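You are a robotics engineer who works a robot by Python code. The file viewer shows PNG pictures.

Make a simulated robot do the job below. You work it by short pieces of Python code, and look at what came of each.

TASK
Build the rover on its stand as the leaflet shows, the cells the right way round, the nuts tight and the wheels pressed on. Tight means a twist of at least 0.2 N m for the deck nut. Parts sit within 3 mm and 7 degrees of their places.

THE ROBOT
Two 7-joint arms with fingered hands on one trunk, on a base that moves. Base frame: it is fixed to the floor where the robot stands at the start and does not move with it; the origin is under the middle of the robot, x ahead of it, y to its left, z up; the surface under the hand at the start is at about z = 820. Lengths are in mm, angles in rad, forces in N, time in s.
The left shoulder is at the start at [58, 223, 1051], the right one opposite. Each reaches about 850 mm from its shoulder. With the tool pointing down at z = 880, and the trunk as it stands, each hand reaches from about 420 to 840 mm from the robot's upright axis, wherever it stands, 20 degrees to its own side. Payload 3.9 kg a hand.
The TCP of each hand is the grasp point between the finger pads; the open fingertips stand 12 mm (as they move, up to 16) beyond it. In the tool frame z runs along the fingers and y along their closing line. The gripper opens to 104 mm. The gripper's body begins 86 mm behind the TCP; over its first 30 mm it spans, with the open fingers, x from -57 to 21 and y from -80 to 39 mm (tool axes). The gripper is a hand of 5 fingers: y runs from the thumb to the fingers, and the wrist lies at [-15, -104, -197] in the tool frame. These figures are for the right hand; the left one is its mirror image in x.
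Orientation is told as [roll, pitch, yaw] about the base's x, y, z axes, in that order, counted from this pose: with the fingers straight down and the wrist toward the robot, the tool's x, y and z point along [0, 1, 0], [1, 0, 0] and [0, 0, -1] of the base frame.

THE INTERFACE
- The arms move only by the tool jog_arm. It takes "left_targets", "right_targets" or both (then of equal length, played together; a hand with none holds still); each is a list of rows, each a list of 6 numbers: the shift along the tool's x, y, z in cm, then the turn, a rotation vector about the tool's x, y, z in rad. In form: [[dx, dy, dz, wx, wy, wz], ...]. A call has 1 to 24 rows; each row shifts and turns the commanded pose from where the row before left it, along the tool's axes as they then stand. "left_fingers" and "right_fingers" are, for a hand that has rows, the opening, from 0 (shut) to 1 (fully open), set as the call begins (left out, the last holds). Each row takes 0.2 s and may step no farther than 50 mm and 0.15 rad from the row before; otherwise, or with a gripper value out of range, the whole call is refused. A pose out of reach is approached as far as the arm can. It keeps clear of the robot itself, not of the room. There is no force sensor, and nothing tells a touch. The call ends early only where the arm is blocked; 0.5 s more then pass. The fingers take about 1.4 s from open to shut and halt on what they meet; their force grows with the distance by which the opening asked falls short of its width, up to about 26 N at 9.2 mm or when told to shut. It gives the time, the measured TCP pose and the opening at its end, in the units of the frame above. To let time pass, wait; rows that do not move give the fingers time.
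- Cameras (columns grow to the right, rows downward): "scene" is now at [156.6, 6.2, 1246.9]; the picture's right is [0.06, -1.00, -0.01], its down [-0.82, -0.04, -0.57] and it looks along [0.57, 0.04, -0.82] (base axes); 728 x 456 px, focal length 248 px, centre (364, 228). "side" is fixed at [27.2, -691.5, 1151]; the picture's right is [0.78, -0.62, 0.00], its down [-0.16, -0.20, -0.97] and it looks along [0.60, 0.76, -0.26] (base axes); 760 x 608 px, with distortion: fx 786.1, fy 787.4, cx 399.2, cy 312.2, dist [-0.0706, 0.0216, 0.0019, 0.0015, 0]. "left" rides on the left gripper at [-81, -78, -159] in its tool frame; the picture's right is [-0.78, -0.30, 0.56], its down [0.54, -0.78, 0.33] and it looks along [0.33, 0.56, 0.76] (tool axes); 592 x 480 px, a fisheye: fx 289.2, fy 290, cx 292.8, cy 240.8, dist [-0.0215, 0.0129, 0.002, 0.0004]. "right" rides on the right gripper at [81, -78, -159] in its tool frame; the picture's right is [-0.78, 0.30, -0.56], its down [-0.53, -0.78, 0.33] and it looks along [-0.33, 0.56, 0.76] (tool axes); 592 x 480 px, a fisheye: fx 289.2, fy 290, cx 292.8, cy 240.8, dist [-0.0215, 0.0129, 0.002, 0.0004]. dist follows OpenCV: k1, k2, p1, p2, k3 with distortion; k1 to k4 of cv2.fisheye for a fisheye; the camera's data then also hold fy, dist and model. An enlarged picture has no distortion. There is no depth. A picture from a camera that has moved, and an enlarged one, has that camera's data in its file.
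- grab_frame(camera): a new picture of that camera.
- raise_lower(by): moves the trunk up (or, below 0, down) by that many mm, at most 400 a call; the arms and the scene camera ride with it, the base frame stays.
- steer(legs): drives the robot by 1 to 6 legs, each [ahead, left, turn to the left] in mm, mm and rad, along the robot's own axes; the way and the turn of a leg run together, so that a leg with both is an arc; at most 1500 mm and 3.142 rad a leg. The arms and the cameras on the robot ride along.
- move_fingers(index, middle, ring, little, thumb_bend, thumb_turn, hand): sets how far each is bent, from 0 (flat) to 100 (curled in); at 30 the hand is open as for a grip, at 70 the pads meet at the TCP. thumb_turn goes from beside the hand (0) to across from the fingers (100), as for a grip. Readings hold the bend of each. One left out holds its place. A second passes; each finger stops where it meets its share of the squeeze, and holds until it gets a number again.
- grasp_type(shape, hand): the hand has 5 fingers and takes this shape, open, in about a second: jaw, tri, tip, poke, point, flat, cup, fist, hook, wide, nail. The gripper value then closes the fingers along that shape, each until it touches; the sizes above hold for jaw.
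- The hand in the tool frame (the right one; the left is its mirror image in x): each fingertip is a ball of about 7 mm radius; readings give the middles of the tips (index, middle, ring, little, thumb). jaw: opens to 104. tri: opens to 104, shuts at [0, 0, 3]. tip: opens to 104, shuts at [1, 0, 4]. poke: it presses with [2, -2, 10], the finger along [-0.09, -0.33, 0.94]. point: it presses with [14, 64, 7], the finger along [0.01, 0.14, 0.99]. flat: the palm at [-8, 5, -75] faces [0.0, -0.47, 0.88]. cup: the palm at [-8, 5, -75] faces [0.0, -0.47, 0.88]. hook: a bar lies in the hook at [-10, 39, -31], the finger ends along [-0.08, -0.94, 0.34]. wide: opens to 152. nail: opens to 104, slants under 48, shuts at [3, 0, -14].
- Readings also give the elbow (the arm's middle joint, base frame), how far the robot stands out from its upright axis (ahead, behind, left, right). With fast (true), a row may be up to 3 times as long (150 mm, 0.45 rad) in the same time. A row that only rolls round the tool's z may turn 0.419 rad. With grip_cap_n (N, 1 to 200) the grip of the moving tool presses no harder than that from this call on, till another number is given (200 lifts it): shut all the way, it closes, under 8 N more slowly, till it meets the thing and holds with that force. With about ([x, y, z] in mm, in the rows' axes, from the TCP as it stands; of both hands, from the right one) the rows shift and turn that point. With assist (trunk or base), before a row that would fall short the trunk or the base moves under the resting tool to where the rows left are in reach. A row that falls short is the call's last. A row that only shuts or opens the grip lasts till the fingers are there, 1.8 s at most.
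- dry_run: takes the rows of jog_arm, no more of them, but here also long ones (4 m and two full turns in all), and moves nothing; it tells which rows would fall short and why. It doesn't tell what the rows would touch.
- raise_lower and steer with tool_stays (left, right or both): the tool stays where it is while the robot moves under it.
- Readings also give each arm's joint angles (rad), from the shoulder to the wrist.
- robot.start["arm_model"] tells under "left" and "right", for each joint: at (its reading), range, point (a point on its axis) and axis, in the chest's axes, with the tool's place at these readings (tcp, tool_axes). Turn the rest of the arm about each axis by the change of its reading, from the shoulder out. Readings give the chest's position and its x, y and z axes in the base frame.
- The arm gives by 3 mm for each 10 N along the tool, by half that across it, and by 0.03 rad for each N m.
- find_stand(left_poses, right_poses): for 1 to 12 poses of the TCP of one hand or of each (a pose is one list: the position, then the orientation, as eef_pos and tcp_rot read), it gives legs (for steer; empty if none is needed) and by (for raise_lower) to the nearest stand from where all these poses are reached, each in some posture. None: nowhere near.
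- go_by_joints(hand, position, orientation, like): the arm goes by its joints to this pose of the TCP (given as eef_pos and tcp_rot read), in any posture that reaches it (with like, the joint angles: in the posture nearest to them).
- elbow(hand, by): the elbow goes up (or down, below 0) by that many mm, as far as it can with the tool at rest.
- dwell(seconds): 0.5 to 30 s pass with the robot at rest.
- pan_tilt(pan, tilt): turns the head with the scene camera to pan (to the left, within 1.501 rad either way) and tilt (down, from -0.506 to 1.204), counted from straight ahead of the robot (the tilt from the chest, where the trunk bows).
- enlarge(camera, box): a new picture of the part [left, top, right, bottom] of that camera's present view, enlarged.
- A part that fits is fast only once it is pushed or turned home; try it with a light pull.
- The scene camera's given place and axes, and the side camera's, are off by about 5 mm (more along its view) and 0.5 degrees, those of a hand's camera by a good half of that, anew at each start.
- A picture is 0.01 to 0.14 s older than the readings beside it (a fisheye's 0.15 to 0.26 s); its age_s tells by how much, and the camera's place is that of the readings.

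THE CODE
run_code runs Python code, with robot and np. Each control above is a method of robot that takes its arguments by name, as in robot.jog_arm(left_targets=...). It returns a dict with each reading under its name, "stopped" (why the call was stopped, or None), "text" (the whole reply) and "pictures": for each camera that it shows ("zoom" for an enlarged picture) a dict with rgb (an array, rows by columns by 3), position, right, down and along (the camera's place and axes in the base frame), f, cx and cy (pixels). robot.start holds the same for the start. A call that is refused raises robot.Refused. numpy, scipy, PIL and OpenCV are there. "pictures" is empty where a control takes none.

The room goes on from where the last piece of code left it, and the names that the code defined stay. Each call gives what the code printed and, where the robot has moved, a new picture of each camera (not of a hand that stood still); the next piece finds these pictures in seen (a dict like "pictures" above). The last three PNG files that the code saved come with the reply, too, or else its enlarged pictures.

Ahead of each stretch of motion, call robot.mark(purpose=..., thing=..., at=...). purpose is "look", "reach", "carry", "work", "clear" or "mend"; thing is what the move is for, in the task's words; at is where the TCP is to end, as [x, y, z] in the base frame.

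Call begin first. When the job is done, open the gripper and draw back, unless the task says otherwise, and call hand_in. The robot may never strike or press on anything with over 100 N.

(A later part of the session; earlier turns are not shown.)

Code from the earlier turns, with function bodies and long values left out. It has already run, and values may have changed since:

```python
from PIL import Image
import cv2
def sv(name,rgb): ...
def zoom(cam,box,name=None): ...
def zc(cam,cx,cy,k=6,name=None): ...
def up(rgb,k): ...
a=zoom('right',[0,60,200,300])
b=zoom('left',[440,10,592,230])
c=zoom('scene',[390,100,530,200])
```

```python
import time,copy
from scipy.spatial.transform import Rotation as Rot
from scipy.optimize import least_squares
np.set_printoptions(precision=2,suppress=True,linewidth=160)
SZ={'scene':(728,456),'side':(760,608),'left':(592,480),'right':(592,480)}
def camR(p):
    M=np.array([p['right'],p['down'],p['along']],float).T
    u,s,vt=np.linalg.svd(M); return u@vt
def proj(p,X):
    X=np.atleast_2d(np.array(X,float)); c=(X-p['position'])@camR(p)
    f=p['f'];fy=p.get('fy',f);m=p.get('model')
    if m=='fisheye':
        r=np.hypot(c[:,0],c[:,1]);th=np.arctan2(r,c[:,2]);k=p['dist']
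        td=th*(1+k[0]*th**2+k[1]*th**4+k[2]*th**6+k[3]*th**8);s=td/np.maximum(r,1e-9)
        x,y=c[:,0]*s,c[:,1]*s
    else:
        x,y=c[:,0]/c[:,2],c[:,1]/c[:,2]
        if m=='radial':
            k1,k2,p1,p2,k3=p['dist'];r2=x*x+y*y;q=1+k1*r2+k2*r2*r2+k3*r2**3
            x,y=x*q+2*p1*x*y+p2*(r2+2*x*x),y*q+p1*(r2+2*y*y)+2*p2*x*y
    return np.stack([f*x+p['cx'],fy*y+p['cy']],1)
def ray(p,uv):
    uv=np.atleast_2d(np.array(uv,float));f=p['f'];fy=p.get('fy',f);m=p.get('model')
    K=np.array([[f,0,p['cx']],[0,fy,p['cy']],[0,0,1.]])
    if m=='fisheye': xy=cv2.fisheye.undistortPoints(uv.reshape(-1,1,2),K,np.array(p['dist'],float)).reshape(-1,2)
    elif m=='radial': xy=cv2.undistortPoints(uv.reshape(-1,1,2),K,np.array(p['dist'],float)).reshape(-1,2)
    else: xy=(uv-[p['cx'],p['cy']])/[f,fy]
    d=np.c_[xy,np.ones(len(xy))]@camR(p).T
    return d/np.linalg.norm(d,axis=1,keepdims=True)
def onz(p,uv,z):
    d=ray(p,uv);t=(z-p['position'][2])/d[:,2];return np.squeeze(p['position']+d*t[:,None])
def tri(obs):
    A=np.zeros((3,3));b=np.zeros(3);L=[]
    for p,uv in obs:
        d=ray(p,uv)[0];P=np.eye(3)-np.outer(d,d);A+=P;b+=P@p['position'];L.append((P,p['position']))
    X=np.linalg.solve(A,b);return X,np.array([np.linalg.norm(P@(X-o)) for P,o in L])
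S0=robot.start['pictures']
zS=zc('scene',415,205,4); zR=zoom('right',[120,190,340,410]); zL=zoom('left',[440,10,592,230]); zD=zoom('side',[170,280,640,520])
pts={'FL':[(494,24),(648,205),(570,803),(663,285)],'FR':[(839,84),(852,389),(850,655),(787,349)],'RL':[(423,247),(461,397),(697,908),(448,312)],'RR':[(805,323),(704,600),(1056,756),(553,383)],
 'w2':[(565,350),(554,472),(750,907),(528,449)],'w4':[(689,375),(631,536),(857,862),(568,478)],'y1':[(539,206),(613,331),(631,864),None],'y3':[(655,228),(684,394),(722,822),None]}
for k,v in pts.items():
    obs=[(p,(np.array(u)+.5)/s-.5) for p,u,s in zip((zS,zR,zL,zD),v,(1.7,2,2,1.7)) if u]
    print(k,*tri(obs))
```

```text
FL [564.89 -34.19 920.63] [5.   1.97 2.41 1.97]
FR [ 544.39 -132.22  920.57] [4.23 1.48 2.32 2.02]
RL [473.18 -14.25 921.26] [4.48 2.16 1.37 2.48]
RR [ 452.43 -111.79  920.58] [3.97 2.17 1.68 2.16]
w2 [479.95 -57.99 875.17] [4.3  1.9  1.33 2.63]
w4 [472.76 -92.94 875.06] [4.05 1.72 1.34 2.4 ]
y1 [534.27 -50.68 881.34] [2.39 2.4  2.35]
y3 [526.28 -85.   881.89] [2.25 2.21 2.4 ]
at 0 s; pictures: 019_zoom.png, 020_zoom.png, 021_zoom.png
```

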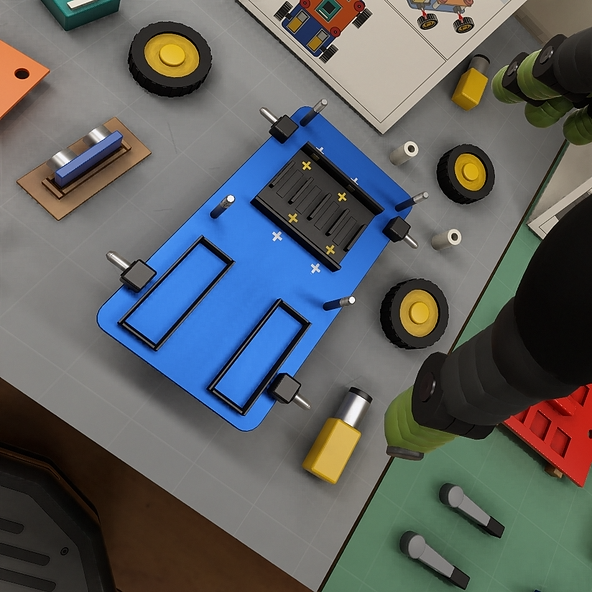

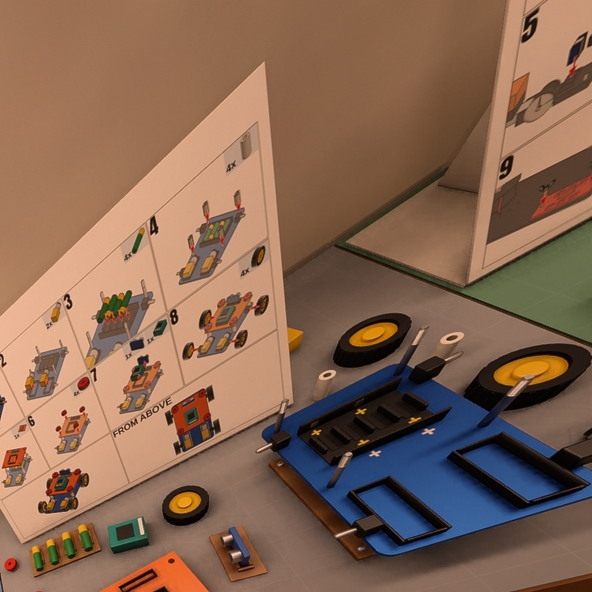

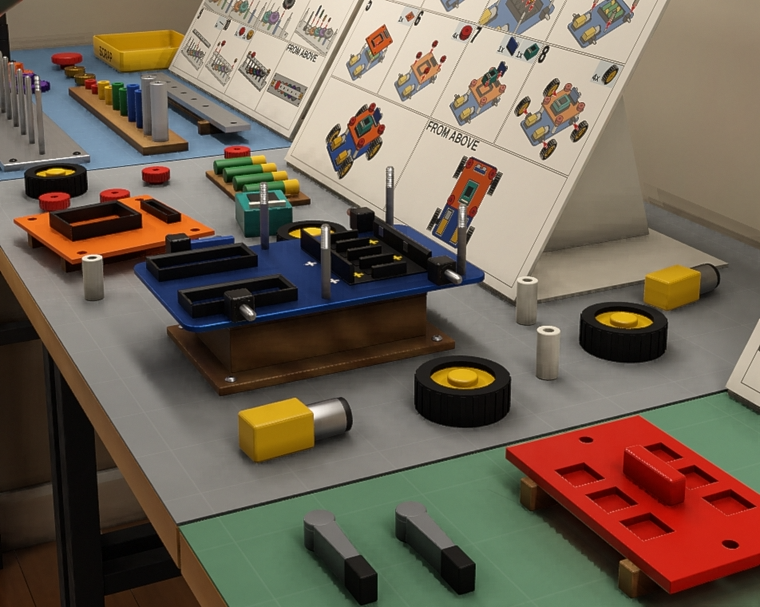

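```python
COR={c:np.zeros(6) for c in SZ}
def cor(p,cam,c=None):
    c=COR[cam] if c is None else c
    q=dict(p); 
    if 'raw' not in q: q['raw']=(np.array(p['position'],float),camR(p))
    o,R=q['raw']; R2=R@Rot.from_rotvec(c[:3]).as_matrix()
    q['position']=o+R@c[3:]; q['right'],q['down'],q['along']=R2.T; q['cam']=cam
    return q
def grab(cam):
    return cor(robot.grab_frame(camera=cam)['pictures'][cam],cam)
def zpts(cam,P,nat=None,pad=2):
    nat=nat or grab(cam); uv=proj(nat,P);W,H=SZ[cam]
    l,t=uv.min(0)-pad;r,b=uv.max(0)+pad
    mw=W/7/2;cx,cy=(l+r)/2,(t+b)/2
    if r-l<20: l,r=cx-10,cx+10
    if b-t<20: t,b=cy-10,cy+10
    l,t,r,b=max(l,0),max(t,0),min(r,W),min(b,H)
    if r-l<6 or b-t<6: return None
    return cor(zoom(cam,[l,t,r,b]),cam)
def sample(p,X,shape):
    uv=proj(p,X).astype(np.float32)
    ok=((X-p['position'])@np.array(p['along'])>1)
    uv[~ok]=-10
    return cv2.remap(p['rgb'],uv[:,0].reshape(shape),uv[:,1].reshape(shape),cv2.INTER_CUBIC,borderValue=0)
def plane_pts(o,ex,ey,w,h,s):
    a,b=np.meshgrid(np.arange(int(w*s))/s,np.arange(int(h*s))/s)
    return np.array(o,float)+a.reshape(-1,1)*ex+b.reshape(-1,1)*ey,a.shape
def ortho_tiled(cam,o,ex,ey,w,h,s,tile=90,nat=None):
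    nat=nat or grab(cam);out=np.zeros((int(h*s),int(w*s),3),np.uint8);o=np.array(o,float)
    nx,ny=int(np.ceil(w/tile)),int(np.ceil(h/tile))
    xs=np.linspace(0,out.shape[1],nx+1).astype(int);ys=np.linspace(0,out.shape[0],ny+1).astype(int)
    for i in range(nx):
        for j in range(ny):
            a,b=np.meshgrid(np.arange(xs[i],xs[i+1])/s,np.arange(ys[j],ys[j+1])/s)
            X=o+a.reshape(-1,1)*ex+b.reshape(-1,1)*ey
            try: p=zpts(cam,X[::37],nat)
            except robot.Refused as e: p=None
            if p is None: continue
            out[ys[j]:ys[j+1],xs[i]:xs[i+1]]=sample(p,X,a.shape)
    return out
t0=time.time()
N0={c:grab(c) for c in SZ}
for c in SZ: print(c,N0[c]['position'],S0[c]['position'])
# leaflet corners
LC={'BL':[('scene',(266,138)),('left',(327,179)),('right',(108,104))],'BR':[('scene',(428,172)),('left',(510,96)),('right',(246,245)),('side',(493,402))],'TR':[('left',(468,0)),('right',(368,135)),('side',(609,159))],'TL':[('left',(240,53)),('side',(429,139))]}
LCX={}
for k,v in LC.items():
    if k=='TR': v=v[1:]
    LCX[k],e=tri([(N0[c],u) for c,u in v]);print(k,LCX[k],e)
print(time.time()-t0)
```

```text
scene [ 156.6    6.2 1246.9] [ 156.6    6.2 1246.9]
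side [  27.2 -691.5 1151. ] [  27.2 -691.5 1151. ]
left [ 319.4  231.5 1256.4] [ 319.4  231.5 1256.4]
right [ 351.6   13.1 1298.7] [ 351.6   13.1 1298.7]
BL [696.6  295.63 848.05] [4.34 5.27 2.77]
BR [ 623.49 -111.27  824.09] [8.99 3.43 4.54 2.21]
TR [ 766.4  -137.98 1089.36] [0.22 0.22]
TL [ 847.02  269.5  1092.31] [1.98 1.98]
7.2685511112213135
at 0 s; pictures: none, as the robot has not moved
```

```python
lx=LCX['TR']-LCX['TL'];lx[2]=0;lx/=np.linalg.norm(lx)
ly=LCX['BR']-LCX['TR'];ly-=lx*(ly@lx);print(np.linalg.norm(ly));ly/=np.linalg.norm(ly);print(lx,ly)
lo=LCX['TL']-10*lx-10*ly
LO={c:ortho_tiled(c,lo,lx,ly,440,325,2,tile=120,nat=N0[c]) for c in SZ}
sv('a.png',np.vstack([np.hstack([LO['scene'],LO['side']]),np.hstack([LO['left'],LO['right']])]))
```

```text
302.4847554833022
[-0.19 -0.98  0.  ] [-0.47  0.09 -0.88]
at 0 s; pictures: a.png
```

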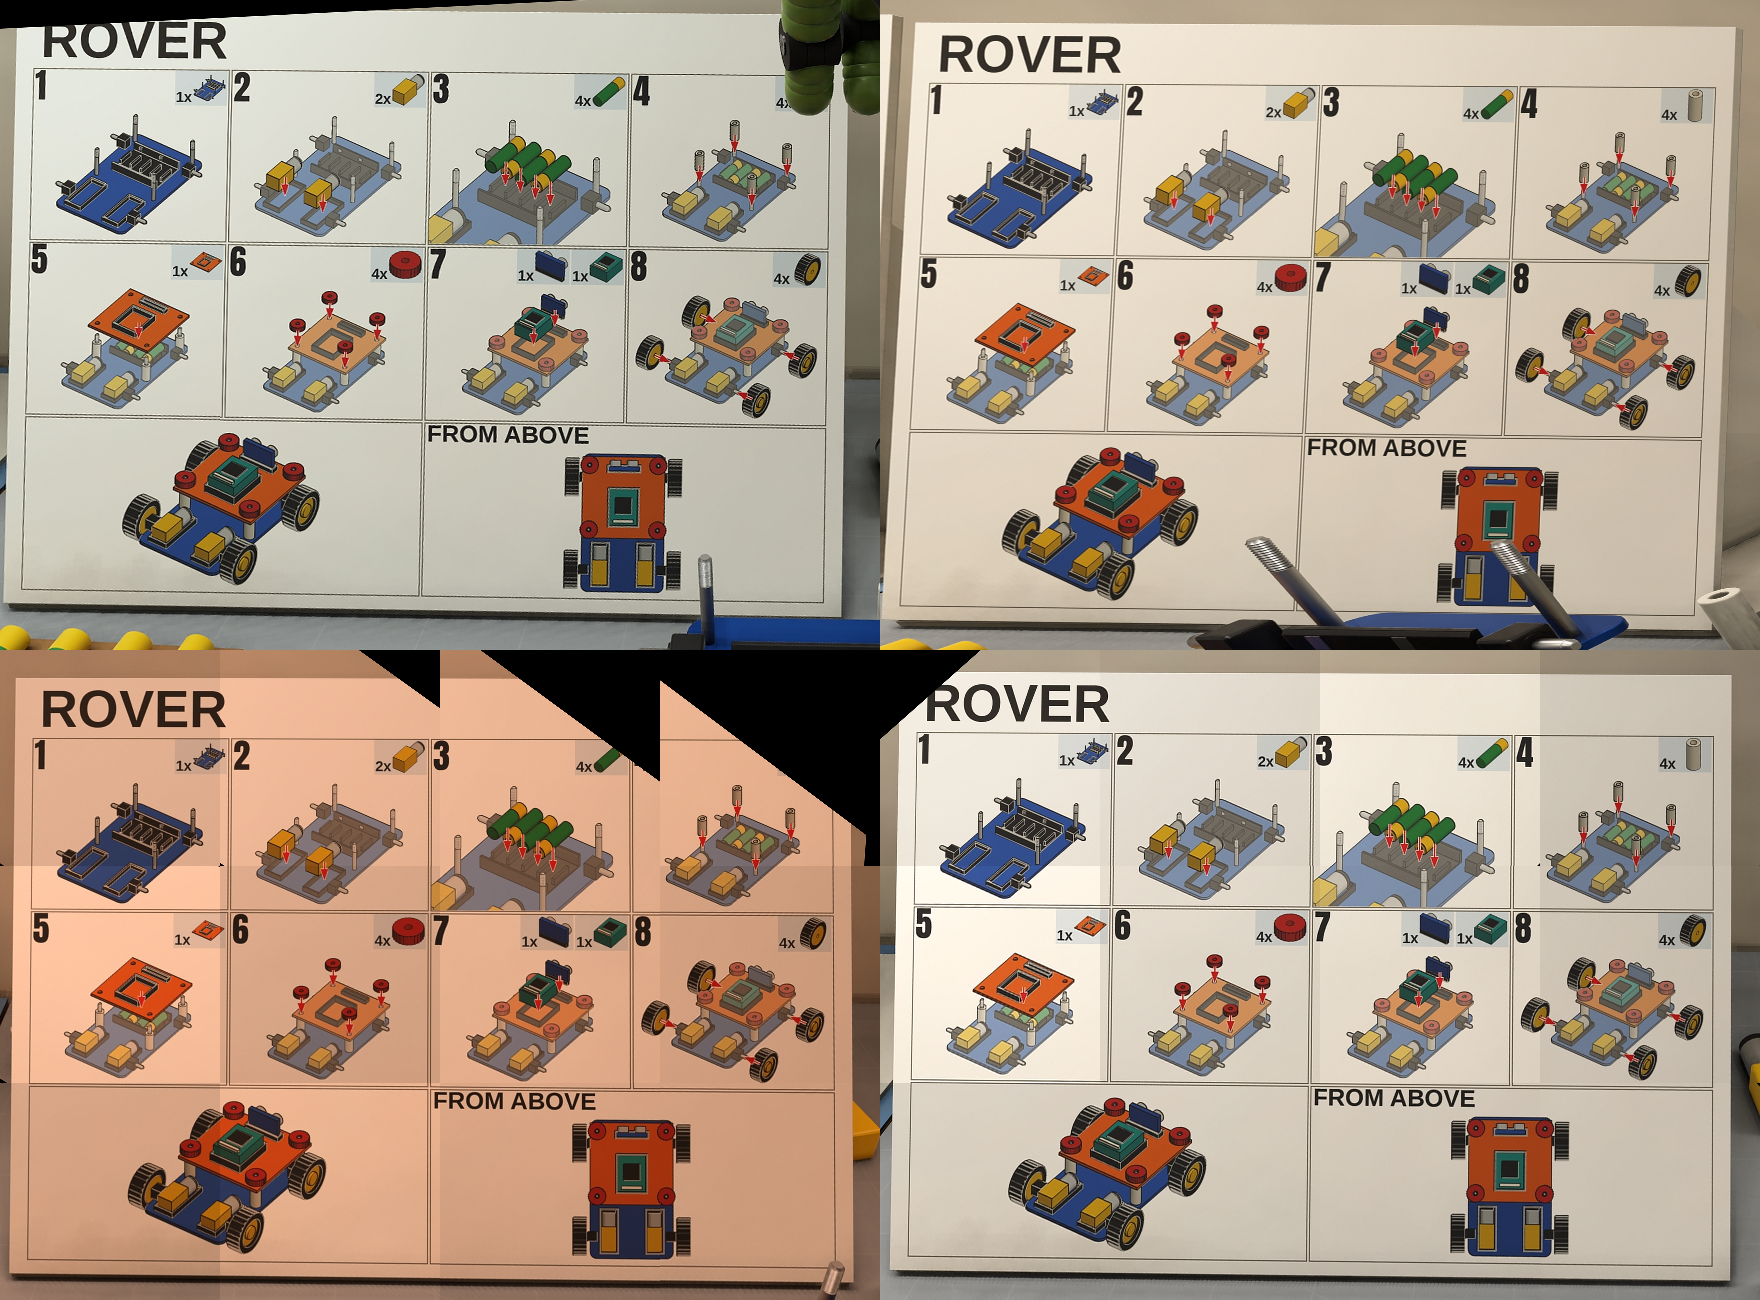

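```python
from PIL import ImageDraw
HEAD=np.radians(-12.1)
def ax(h): return np.array([np.cos(h),np.sin(h),0]),np.array([-np.sin(h),np.cos(h),0])
U,V=ax(HEAD);Z=np.array([0,0,1.])
C0=np.array([508.7,-73.1,0.])   # middle of the posts
def W(u,v,z): return C0+u*U+v*V+z*Z
def UV(X): X=np.array(X,float)-C0; return np.stack([X@U,X@V,X[...,2]],-1)
def top(cam,u0,u1,v0,v1,z,s,tile=90,grid=10,pic=None,nat=None):
    o=W(u1,v1,z)
    if pic is None: im=ortho_tiled(cam,o,-V,-U,v1-v0,u1-u0,s,tile,nat)
    else:
        X,sh=plane_pts(o,-V,-U,v1-v0,u1-u0,s);im=sample(pic,X,sh)
    if grid:
        I=Image.fromarray(im);d=ImageDraw.Draw(I)
        for u in np.arange(np.ceil(u0/grid)*grid,u1+.01,grid):
            y=(u1-u)*s;d.line([0,y,8,y],fill=(255,0,255));d.text((10,y-5),'%g'%u,fill=(255,0,255))
            for v in np.arange(np.ceil(v0/grid)*grid,v1+.01,grid):
                x=(v1-v)*s;d.rectangle([x-.5,y-.5,x+.5,y+.5],fill=(255,0,255))
        for v in np.arange(np.ceil(v0/grid)*grid,v1+.01,grid):
            x=(v1-v)*s;d.line([x,0,x,8],fill=(255,0,255));d.text((x-8,10),'%g'%v,fill=(255,0,255))
        im=np.array(I)
    return im
sv('a.png',top('right',-180,280,-190,480,820,2,tile=130,grid=20,nat=N0['right']))
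sv('b.png',top('left',-180,280,-190,480,820,2,tile=130,grid=20,nat=N0['left']))
sv('c.png',top('scene',-180,280,-190,480,820,2,tile=130,grid=20,nat=N0['scene']))
```

```text
at 0 s; pictures: a.png, b.png, c.png
```

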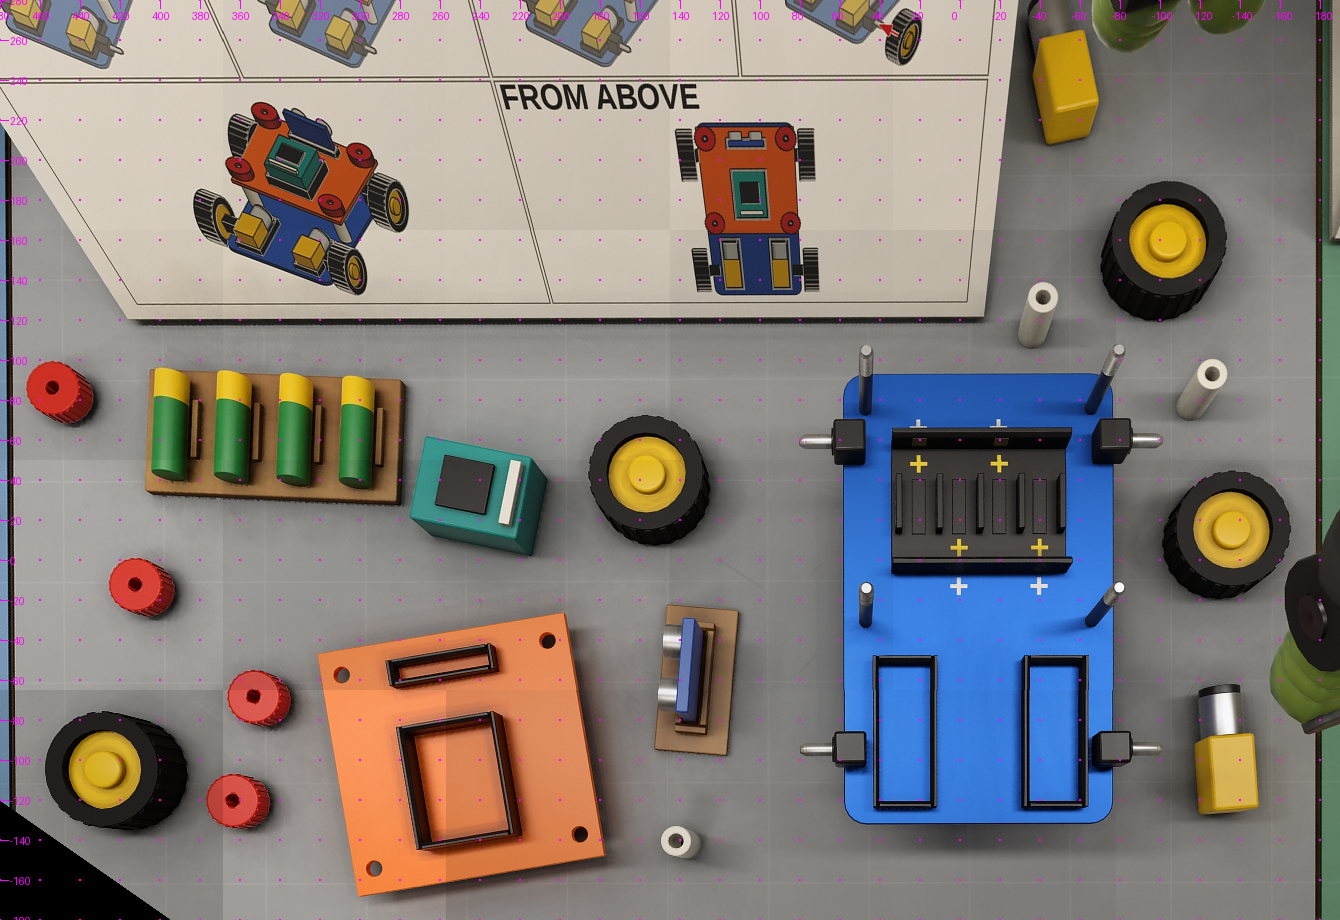

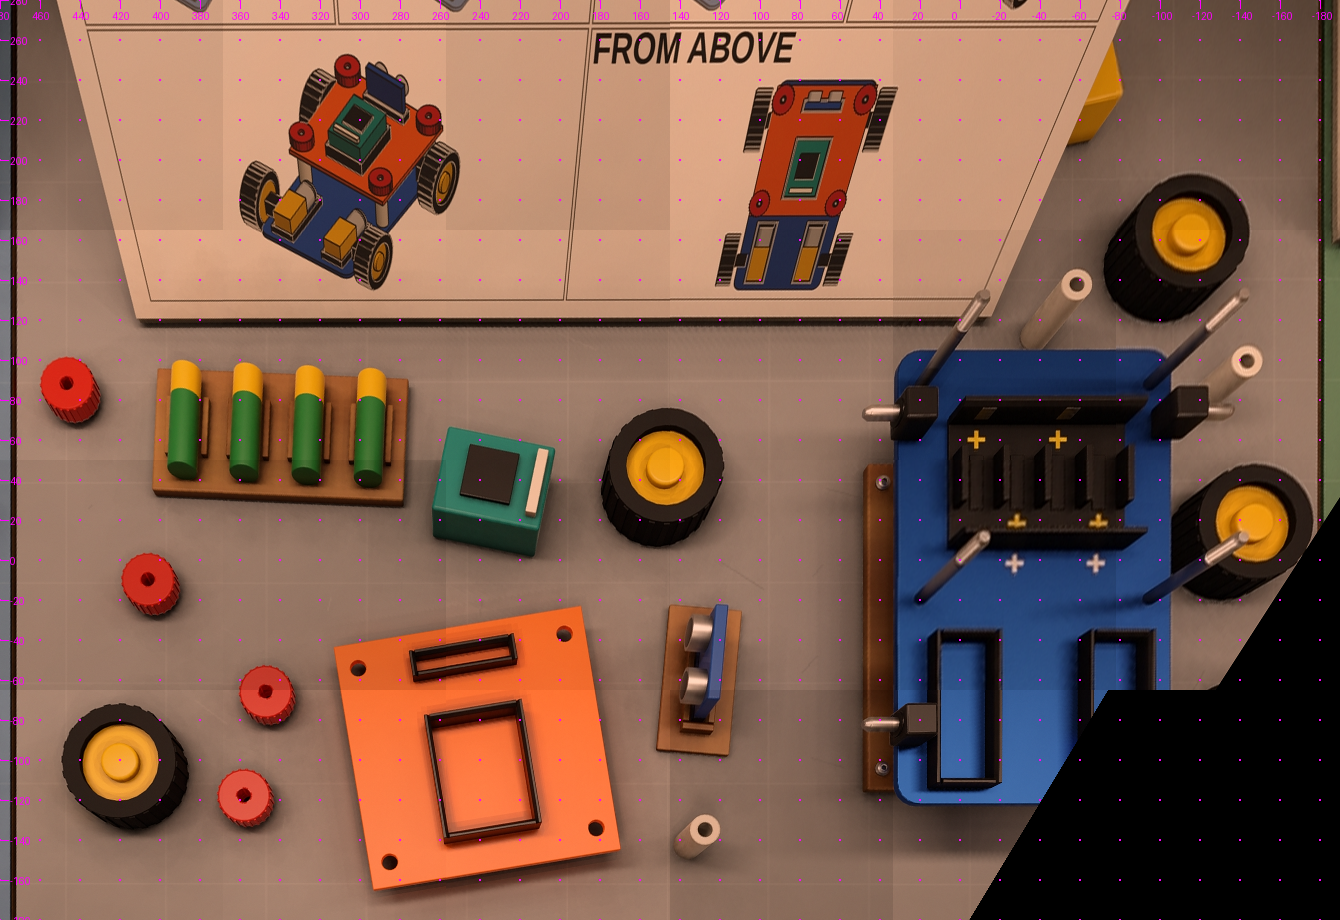

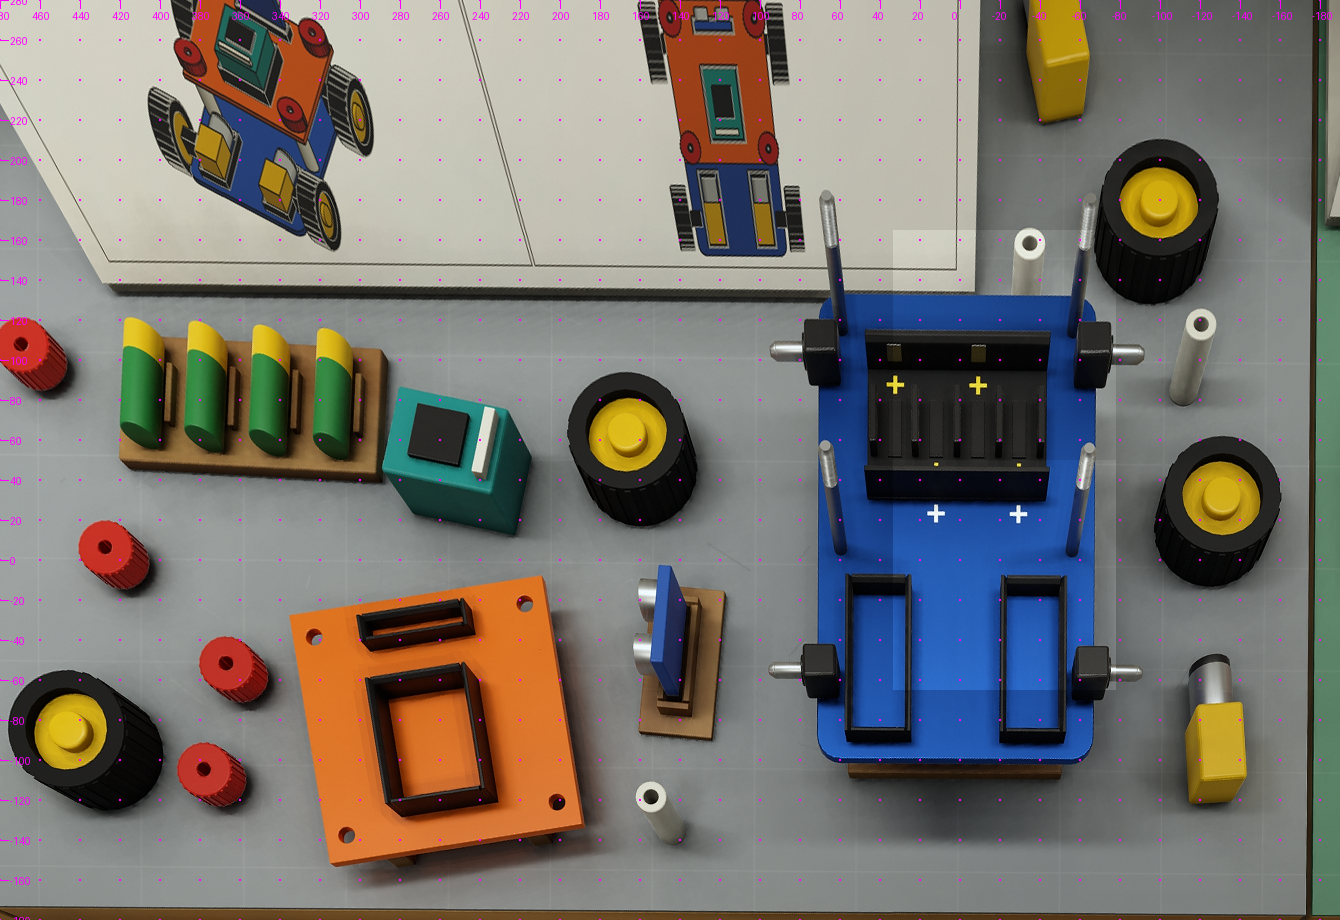

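```python
a=zoom('scene',[480,150,728,370]);b=zoom('scene',[0,60,260,240]);c=zoom('side',[100,200,400,420])
sv('a.png',up(a['rgb'],2));sv('b.png',up(b['rgb'],2));sv('c.png',up(c['rgb'],1.8))
```

```text
at 0 s; pictures: a.png, b.png, c.png
```

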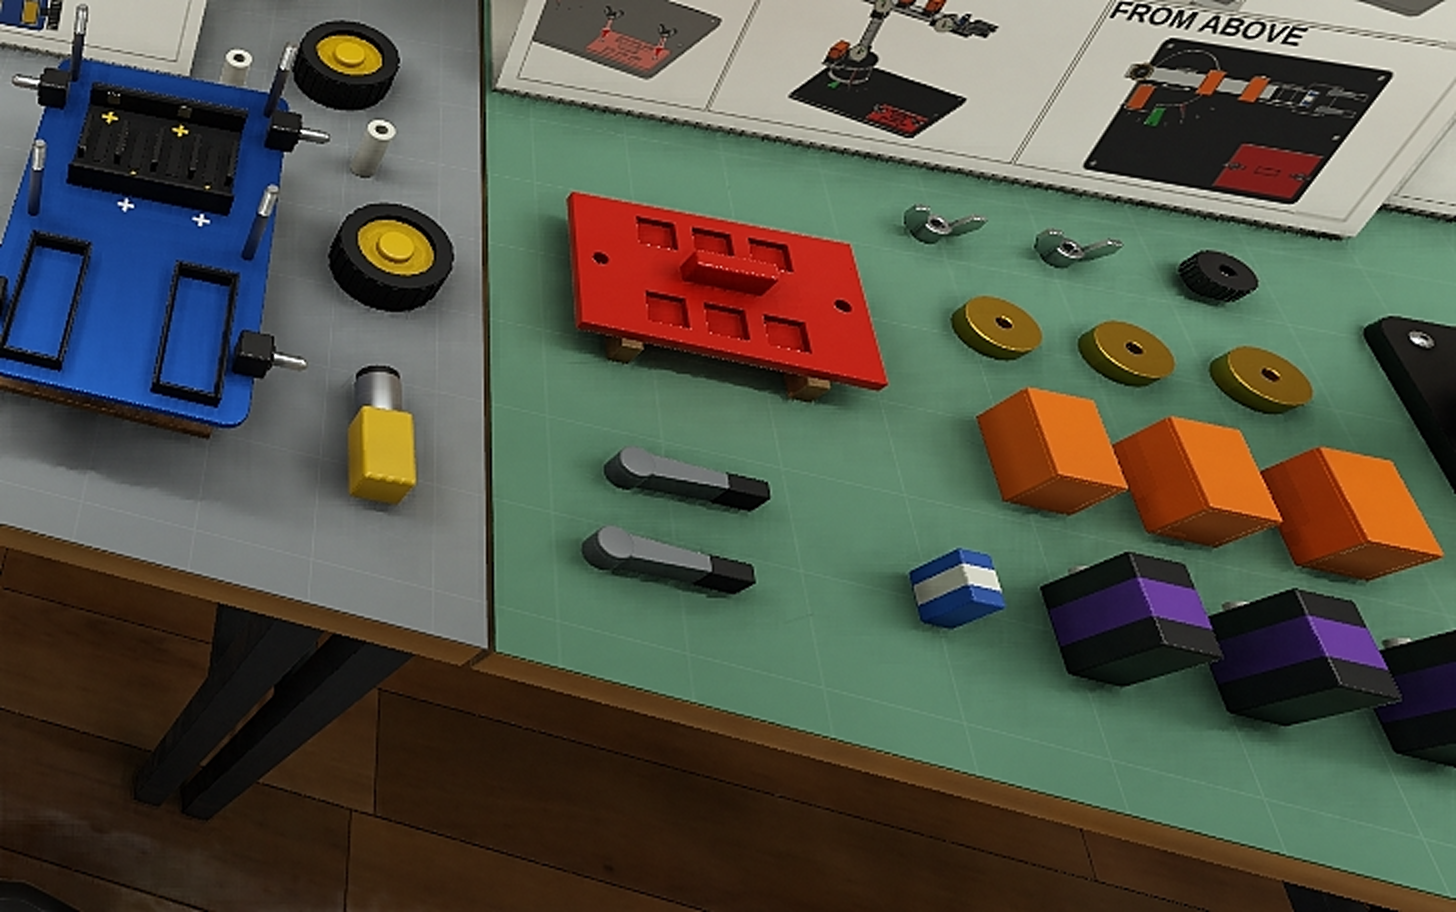

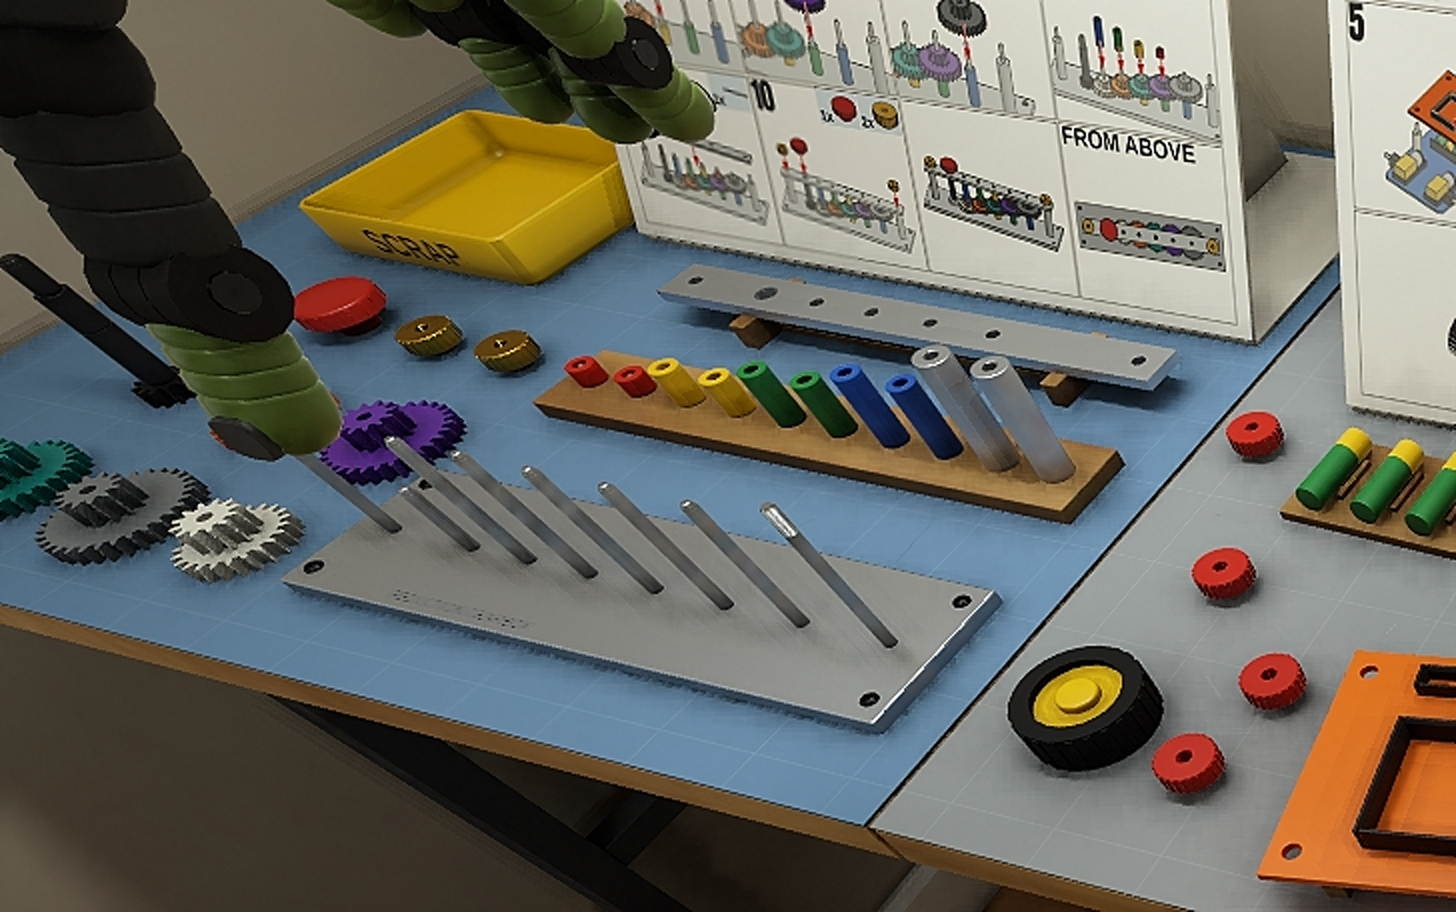

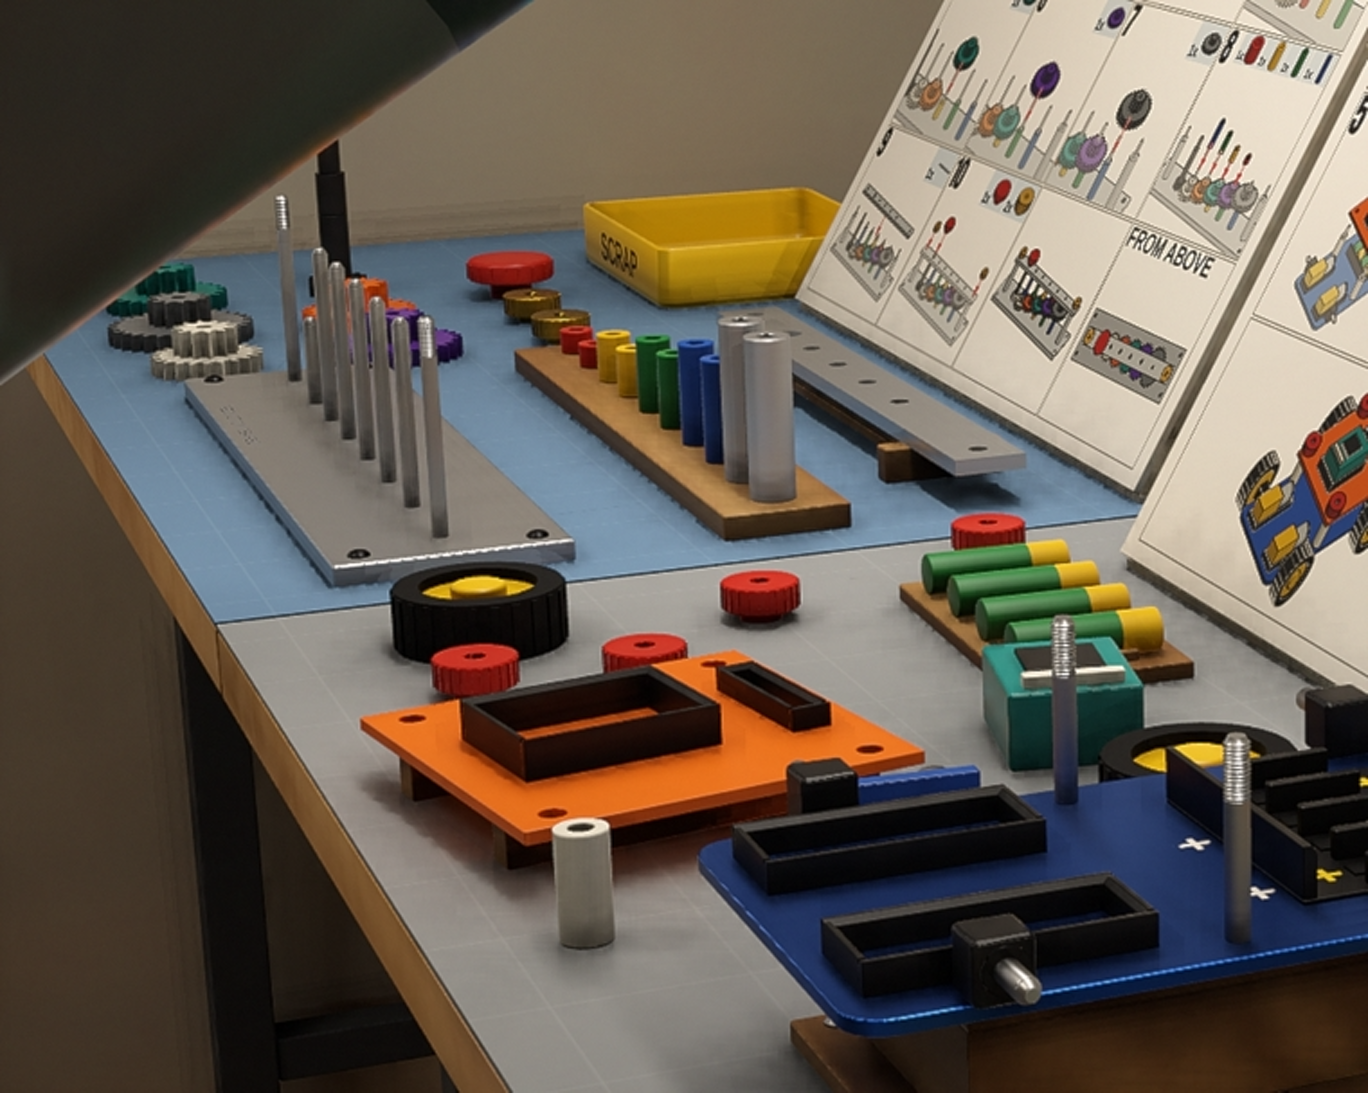

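```python
def gray(im):
    g=cv2.cvtColor(im,cv2.COLOR_RGB2GRAY).astype(np.float32);return g
def patch(p,X,ex,ey,h,s):
    n=int(round(h*s));a,b=np.meshgrid(np.arange(-n,n+1)/s,np.arange(-n,n+1)/s)
    P=X+a.reshape(-1,1)*ex+b.reshape(-1,1)*ey
    return sample(p,P,a.shape)
def sq(X,ex,ey,h): return np.array([X+h*(i*ex+j*ey) for i in(-1,1) for j in(-1,1)])
def inview(nat,P,cam):
    uv=proj(nat,P);Wd,H=SZ[cam]
    d=(P-nat['position']);c=d@np.array(nat['along'])/np.linalg.norm(d,axis=1)
    return (uv>2).all() and (uv[:,0]<Wd-2).all() and (uv[:,1]<H-2).all() and c.min()>0.45
def match(lm,cam,nat,m=12):
    P=sq(lm['X'],lm['ex'],lm['ey'],lm['h']+m)
    if not inview(nat,sq(lm['X'],lm['ex'],lm['ey'],lm['h']),cam): return None
    try: p=zpts(cam,P,nat)
    except robot.Refused: return None
    if p is None: return None
    s=lm['s'];im=gray(patch(p,lm['X'],lm['ex'],lm['ey'],lm['h']+m,s))
    f=lambda g:cv2.GaussianBlur(g,(0,0),1.2)-cv2.GaussianBlur(g,(0,0),6)
    r=cv2.matchTemplate(f(im),f(lm['T']),cv2.TM_CCOEFF_NORMED)
    j,i=np.unravel_index(r.argmax(),r.shape)
    if not(0<i<r.shape[1]-1 and 0<j<r.shape[0]-1): return None
    dx=.5*(r[j,i-1]-r[j,i+1])/(r[j,i-1]-2*r[j,i]+r[j,i+1]);dy=.5*(r[j-1,i]-r[j+1,i])/(r[j-1,i]-2*r[j,i]+r[j+1,i])
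    c=(r.shape[0]-1)/2
    Y=lm['X']+(i+dx-c)/s*lm['ex']+(j+dy-c)/s*lm['ey']
    d=(Y-p['position'])@camR(p)
    return d/np.linalg.norm(d),float(r[j,i])
LM={}
def addlm(name,X,ex,ey,h,s,cam='right',nat=None,fixed=True):
    X=np.array(X,float);p=zpts(cam,sq(X,ex,ey,h+3),nat or N0[cam])
    LM[name]=dict(X=X,ex=ex,ey=ey,h=h,s=s,T=gray(patch(p,X,ex,ey,h,s)),fixed=fixed)
for i,(x,y) in enumerate([(120,190),(330,190),(540,180),(740,195),(140,340),(330,365),(520,365),(740,355),(220,510),(630,530),(460,450),(100,55),(410,280),(410,105),(610,105),(230,265),(630,270)]):
    addlm('L%d'%i,lo+x/2*lx+y/2*ly,lx,ly,18,3)
def fromtop(x,y,z,cam='right'):
    X=W(280-y/2,480-x/2,820);o=N0[cam]['position'];return o+(X-o)*(z-o[2])/(820-o[2])
for n,(x,y,z,h) in {'w2':(958,586,875,4.5),'w4':(1039,586,875,4.5),'y1':(919,463,878,5),'y3':(999,463,878,5),'pk1':(905,803,885,6),'pk2':(1055,803,885,6)}.items():
    if n[0]!='p': addlm(n,fromtop(x,y,z),-V,-U,h,6)
for n,(x,y,z,h) in {'d1':(341,675,836,7),'d2':(547,640,836,7),'d3':(374,868,836,7),'d4':(580,834,836,7),'n1':(52,387,835,7),'n2':(135,584,835,7),'n3':(253,696,835,7),'n4':(232,800,835,7),'s1':(1043,297,850,6),'s2':(1212,373,850,6),'s3':(676,841,850,6),'ct':(464,484,845,17)}.items():
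    addlm(n,fromtop(x,y,z),-V,-U,h,5,fixed=False)
def observe(cam,nat,names=None,m=12,thr=.6):
    o={}
    for n in names or LM:
        r=match(LM[n],cam,nat,m)
        if r and r[1]>thr: o[n]=r
    return dict(cam=cam,raw=nat['raw'],obs=o)
t0=time.time()
OB=[observe(c,N0[c],m=14,thr=.55) for c in SZ]
for o in OB: print(o['cam'],{k:round(v[1],2) for k,v in o['obs'].items()})
print(time.time()-t0)
sv('a.png',np.zeros((8,8,3),np.uint8))
```

```text
scene {'L0': 0.96, 'L1': 0.95, 'L2': 0.97, 'L3': 0.96, 'L4': 0.95, 'L5': 0.95, 'L6': 0.98, 'L7': 0.96, 'L8': 0.95, 'L9': 0.96, 'L10': 0.98, 'L12': 0.97, 'L13': 0.96, 'L14': 0.99, 'L15': 0.97, 'L16': 0.99, 'w2': 0.94, 'w4': 0.95, 'y1': 0.98, 'y3': 0.97, 'd1': 0.69, 'd2': 0.77, 'd3': 0.95, 'd4': 0.87, 'n1': 0.92, 'n2': 0.9, 'n3': 0.91, 'n4': 0.91, 's1': 0.91, 's2': 0.92, 's3': 0.9, 'ct': 0.69}
side {'L0': 0.87, 'L1': 0.83, 'L2': 0.88, 'L3': 0.86, 'L4': 0.92, 'L5': 0.89, 'L6': 0.91, 'L7': 0.83, 'L8': 0.88, 'L9': 0.66, 'L10': 0.94, 'L11': 0.94, 'L12': 0.94, 'L13': 0.94, 'L14': 0.95, 'L15': 0.94, 'L16': 0.95, 'w2': 0.95, 'w4': 0.8, 'y1': 0.85, 'y3': 0.81, 'd4': 0.72, 'n1': 0.83, 'n2': 0.86, 'n3': 0.82, 'n4': 0.82, 's1': 0.86, 's2': 0.8, 's3': 0.82}
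left {'L0': 0.94, 'L1': 0.96, 'L4': 0.96, 'L5': 0.96, 'L6': 0.98, 'L7': 0.96, 'L8': 0.97, 'L9': 0.96, 'L10': 0.98, 'L11': 0.95, 'L12': 0.98, 'L15': 0.97, 'L16': 0.97, 'w2': 0.96, 'w4': 0.95, 'y1': 0.99, 'y3': 0.99, 'd1': 0.89, 'd2': 0.85, 'd3': 0.9, 'd4': 0.83, 'n1': 0.88, 'n2': 0.94, 'n3': 0.97, 'n4': 0.96, 's1': 0.91, 's2': 0.89, 's3': 0.89, 'ct': 0.71}
right {'L0': 0.97, 'L1': 0.97, 'L2': 0.99, 'L3': 0.98, 'L4': 0.98, 'L5': 0.98, 'L6': 0.99, 'L7': 0.98, 'L8': 0.97, 'L9': 0.99, 'L10': 0.99, 'L12': 0.99, 'L13': 0.99, 'L14': 1.0, 'L15': 1.0, 'L16': 0.99, 'w2': 0.96, 'w4': 0.95, 'y1': 0.99, 'y3': 0.99, 'd1': 1.0, 'd2': 1.0, 'd3': 1.0, 'd4': 0.99, 'n1': 1.0, 'n2': 0.99, 'n3': 1.0, 'n4': 0.99, 's1': 0.95, 's2': 0.95, 's3': 0.95, 'ct': 0.95}
176.46558570861816
at 0 s; pictures: a.png
```

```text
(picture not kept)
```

```python
from scipy.sparse import lil_matrix
SAME=[['d1','d2','d3','d4'],['n1','n2','n3','n4'],['s1','s2','s3'],['w2','w4'],['y1','y3']]
def BA(verbose=True):
    names=[n for n in LM if sum(n in o['obs'] for o in OB)>=2];cams=list(SZ)
    x0=np.concatenate([COR[c] for c in cams]+[o.get('e',np.zeros(6)) for o in OB]+[LM[n]['X'] for n in names])
    nc=24;no=6*len(OB);idx={n:i for i,n in enumerate(names)}
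    def res(x,det=False):
        r=[];Xs=x[nc+no:].reshape(-1,3);D={}
        for i,c in enumerate(cams):
            s=(.0087/1.5,5/1.5) if c in('scene','side') else (.005/1.5,3/1.5)
            r+=[x[6*i:6*i+3]/s[0],x[6*i+3:6*i+6]/s[1]]
        for k,o in enumerate(OB):
            e=x[nc+6*k:nc+6*k+6];i=cams.index(o['cam']);c=x[6*i:6*i+6]+e
            s=(1e-4,.02) if o['cam']=='side' else (.0015,.5)
            r+=[e[:3]/s[0],e[3:]/s[1]]
            P,R=o['raw'];R2=R@Rot.from_rotvec(c[:3]).as_matrix();P2=P+R@c[3:]
            ns=[n for n in o['obs'] if n in idx]
            d=np.array([o['obs'][n][0] for n in ns])@R2.T;v=Xs[[idx[n] for n in ns]]-P2
            err=v-d*(v*d).sum(1,keepdims=True);en=np.linalg.norm(err,axis=1,keepdims=True)/.15
            r.append((err/.15/(1+en**2/4)**.25).ravel());D[k]=dict(zip(ns,np.round(en.ravel()*.15,2)))
        for g in SAME:
            z=np.array([Xs[idx[n],2] for n in g if n in idx]);r.append((z-z.mean())/.1)
        return D if det else np.concatenate(r)
    sc=np.concatenate([np.tile([.003]*3+[1]*3,4+len(OB)),np.ones(3*len(names))])
    s=least_squares(res,x0,x_scale=sc);x=s.x
    for i,c in enumerate(cams): COR[c]=x[6*i:6*i+6]
    for k,o in enumerate(OB): o['e']=x[nc+6*k:nc+6*k+6]
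    for n in names: LM[n]['X']=x[nc+no+3*idx[n]:][:3].copy()
    if verbose:
        for c in cams: print(c,COR[c][:3]*1000,COR[c][3:])
        D=res(x,True)
        for k,o in enumerate(OB): print(k,o['cam'],o['e'][:3]*1000,o['e'][3:],'med',np.median(list(D[k].values())),{n:float(v) for n,v in D[k].items() if v>.4})
BA()
for n in LM: print(n,LM[n]['X'],UV(LM[n]['X']))
```

```text
scene [-6.69 -0.22 -3.9 ] [2.54 3.82 1.01]
side [-2.31  0.72 -2.94] [0.48 0.27 2.05]
left [-1.01 -2.59  1.93] [-0.41 -0.07 -1.28]
right [-3.6  -2.97  2.11] [-0.18 -1.06  0.13]
0 scene [-0.45 -0.01 -0.26] [0.06 0.09 0.02] med 0.05 {}
1 side [-0.  0. -0.] [0. 0. 0.] med 0.04 {'d4': 7.83}
2 left [-0.2  -0.53  0.39] [-0.03 -0.   -0.08] med 0.03 {}
3 right [-0.73 -0.6   0.43] [-0.01 -0.07  0.01] med 0.03 {}
L0 [ 802.81  230.96 1013.29] [ 223.84  358.96 1013.29]
L1 [ 780.59  126.45 1013.93] [ 224.02  252.11 1013.93]
L2 [ 760.96   22.18 1018.87] [ 226.68  146.04 1018.87]
L3 [ 736.45  -75.42 1013.01] [ 223.17   45.48 1013.01]
L4 [763.47 227.8  947.98] [186.04 347.62 947.98]
L5 [737.4  134.7  937.87] [180.06 251.13 937.87]
L6 [717.59  41.02 938.67] [180.33 155.37 938.67]
L7 [697.24 -67.44 943.82] [183.16  45.06 943.82]
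L8 [713.34 195.83 874.65] [143.72 305.85 874.65]
L9 [665.95  -4.9  868.19] [139.46  99.64 868.19]
L10 [703.06  74.62 901.73] [159.08 185.18 901.73]
L11 [ 838.45  234.76 1072.46] [ 257.89  370.14 1072.46]
L12 [749.84  91.13 975.09] [201.36 211.13 975.09]
L13 [ 793.03   82.82 1051.28] [ 245.33  212.06 1051.28]
L14 [ 771.93  -15.98 1051.79] [ 245.41  111.03 1051.79]
L15 [772.37 179.59 981.06] [204.84 302.35 981.06]
L16 [729.29 -17.68 980.21] [204.07 100.42 980.21]
w2 [479.33 -58.93 871.23] [-31.69   7.7  871.23]
w4 [471.64 -94.18 871.24] [-31.82 -28.38 871.24]
y1 [535.85 -53.34 872.71] [ 22.41  25.02 872.71]
y3 [528.29 -88.04 872.72] [ 22.29 -10.5  872.72]
d1 [510.65 234.38 838.35] [-62.54 301.06 838.35]
d2 [505.92 133.95 838.35] [-46.12 201.87 838.35]
d3 [416.57 238.85 838.34] [-155.48  285.7   838.34]
d4 [411.52 138.38 838.3 ] [-139.35  186.42  838.3 ]
n1 [678.45 343.75 833.74] [ 78.6  443.17 833.74]
n2 [576.65 325.   833.76] [-17.01 403.5  833.76]
n3 [511.32 280.67 833.76] [-71.6  346.46 833.76]
n4 [464.21 301.58 833.76] [-122.04  357.03  833.76]
s1 [ 608.35 -129.64  850.94] [109.28 -34.4  850.94]
s2 [ 557.04 -199.09  850.94] [  73.67 -113.06  850.94]
s3 [397.04  91.81 850.91] [-143.74  137.84  850.91]
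ct [583.79 154.71 845.54] [ 25.67 238.49 845.54]
at 0 s; pictures: none, as the robot has not moved
```

```python
def refresh():
    global N0
    for c in SZ: N0[c]=cor(N0[c],c)
OE={}  # per-frame offsets, by raw camera position
def key(raw): return tuple(np.round(raw[0],1))
for o in OB: OE[key(o['raw'])]=o['e']
def cor(p,cam,c=None):
    q=dict(p)
    if 'raw' not in q: q['raw']=(np.array(p['position'],float),camR(p))
    if c is None: c=COR[cam]+OE.get(key(q['raw']),0)
    o,R=q['raw']; R2=R@Rot.from_rotvec(c[:3]).as_matrix()
    q['position']=o+R@c[3:]; q['right'],q['down'],q['along']=R2.T; q['cam']=cam
    return q
refresh()
zS,zR,zL,zD=[cor(p,c) for p,c in zip((zS,zR,zL,zD),('scene','right','left','side'))]
PX={}
for k,v in pts.items():
    obs=[(p,(np.array(u)+.5)/s-.5) for p,u,s in zip((zS,zR,zL,zD),v,(1.7,2,2,1.7)) if u]
    PX[k],e=tri(obs);print(k,PX[k],e)
d=PX['FL']+PX['FR']-PX['RL']-PX['RR'];h1=np.arctan2(d[1],d[0]);d=PX['FL']-PX['FR']+PX['RL']-PX['RR'];h2=np.arctan2(d[1],d[0])-np.pi/2
print(np.degrees([h1,h2]))
HEAD=(h1+h2)/2;U,V=ax(HEAD);C0=sum(PX[k] for k in('FL','FR','RL','RR'))/4;C0[2]=0;print(C0)
for k in PX: print(k,UV(PX[k]))
sv('a.png',top('right',-150,70,-95,95,871.2,6,tile=110,grid=10,nat=N0['right']))
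sv('b.png',top('right',-150,70,-95,95,882,6,tile=110,grid=10,nat=N0['right']))
sv('c.png',top('scene',-150,70,-95,95,882,6,tile=110,grid=10,nat=N0['scene']))
```

```text
FL [565.06 -35.06 916.45] [0.49 0.25 0.45 0.08]
FR [ 543.97 -133.44  916.93] [0.21 0.41 0.59 0.09]
RL [472.96 -15.19 917.06] [0.28 0.02 0.33 0.39]
RR [ 451.69 -113.17  916.96] [0.21 0.34 0.28 0.04]
w2 [479.44 -59.04 871.07] [0.03 0.11 0.28 0.25]
w4 [472.06 -94.12 871.2 ] [0.17 0.21 0.3  0.09]
y1 [536.2  -52.91 872.63] [0.22 0.42 0.62]
y3 [527.94 -87.71 873.37] [0.19 0.19 0.38]
[-12.28 -12.17]
[508.42 -74.21   0.  ]
FL [ 47.06  50.27 916.45]
FR [ 47.29 -50.36 916.93]
RL [-47.16  50.17 917.06]
RR [-47.19 -50.08 916.96]
w2 [-31.54   8.7  871.07]
w4 [-31.32 -27.16 871.2 ]
y1 [ 22.64  26.7  872.63]
y3 [ 21.94  -9.05 873.37]
at 0 s; pictures: a.png, b.png, c.png
```

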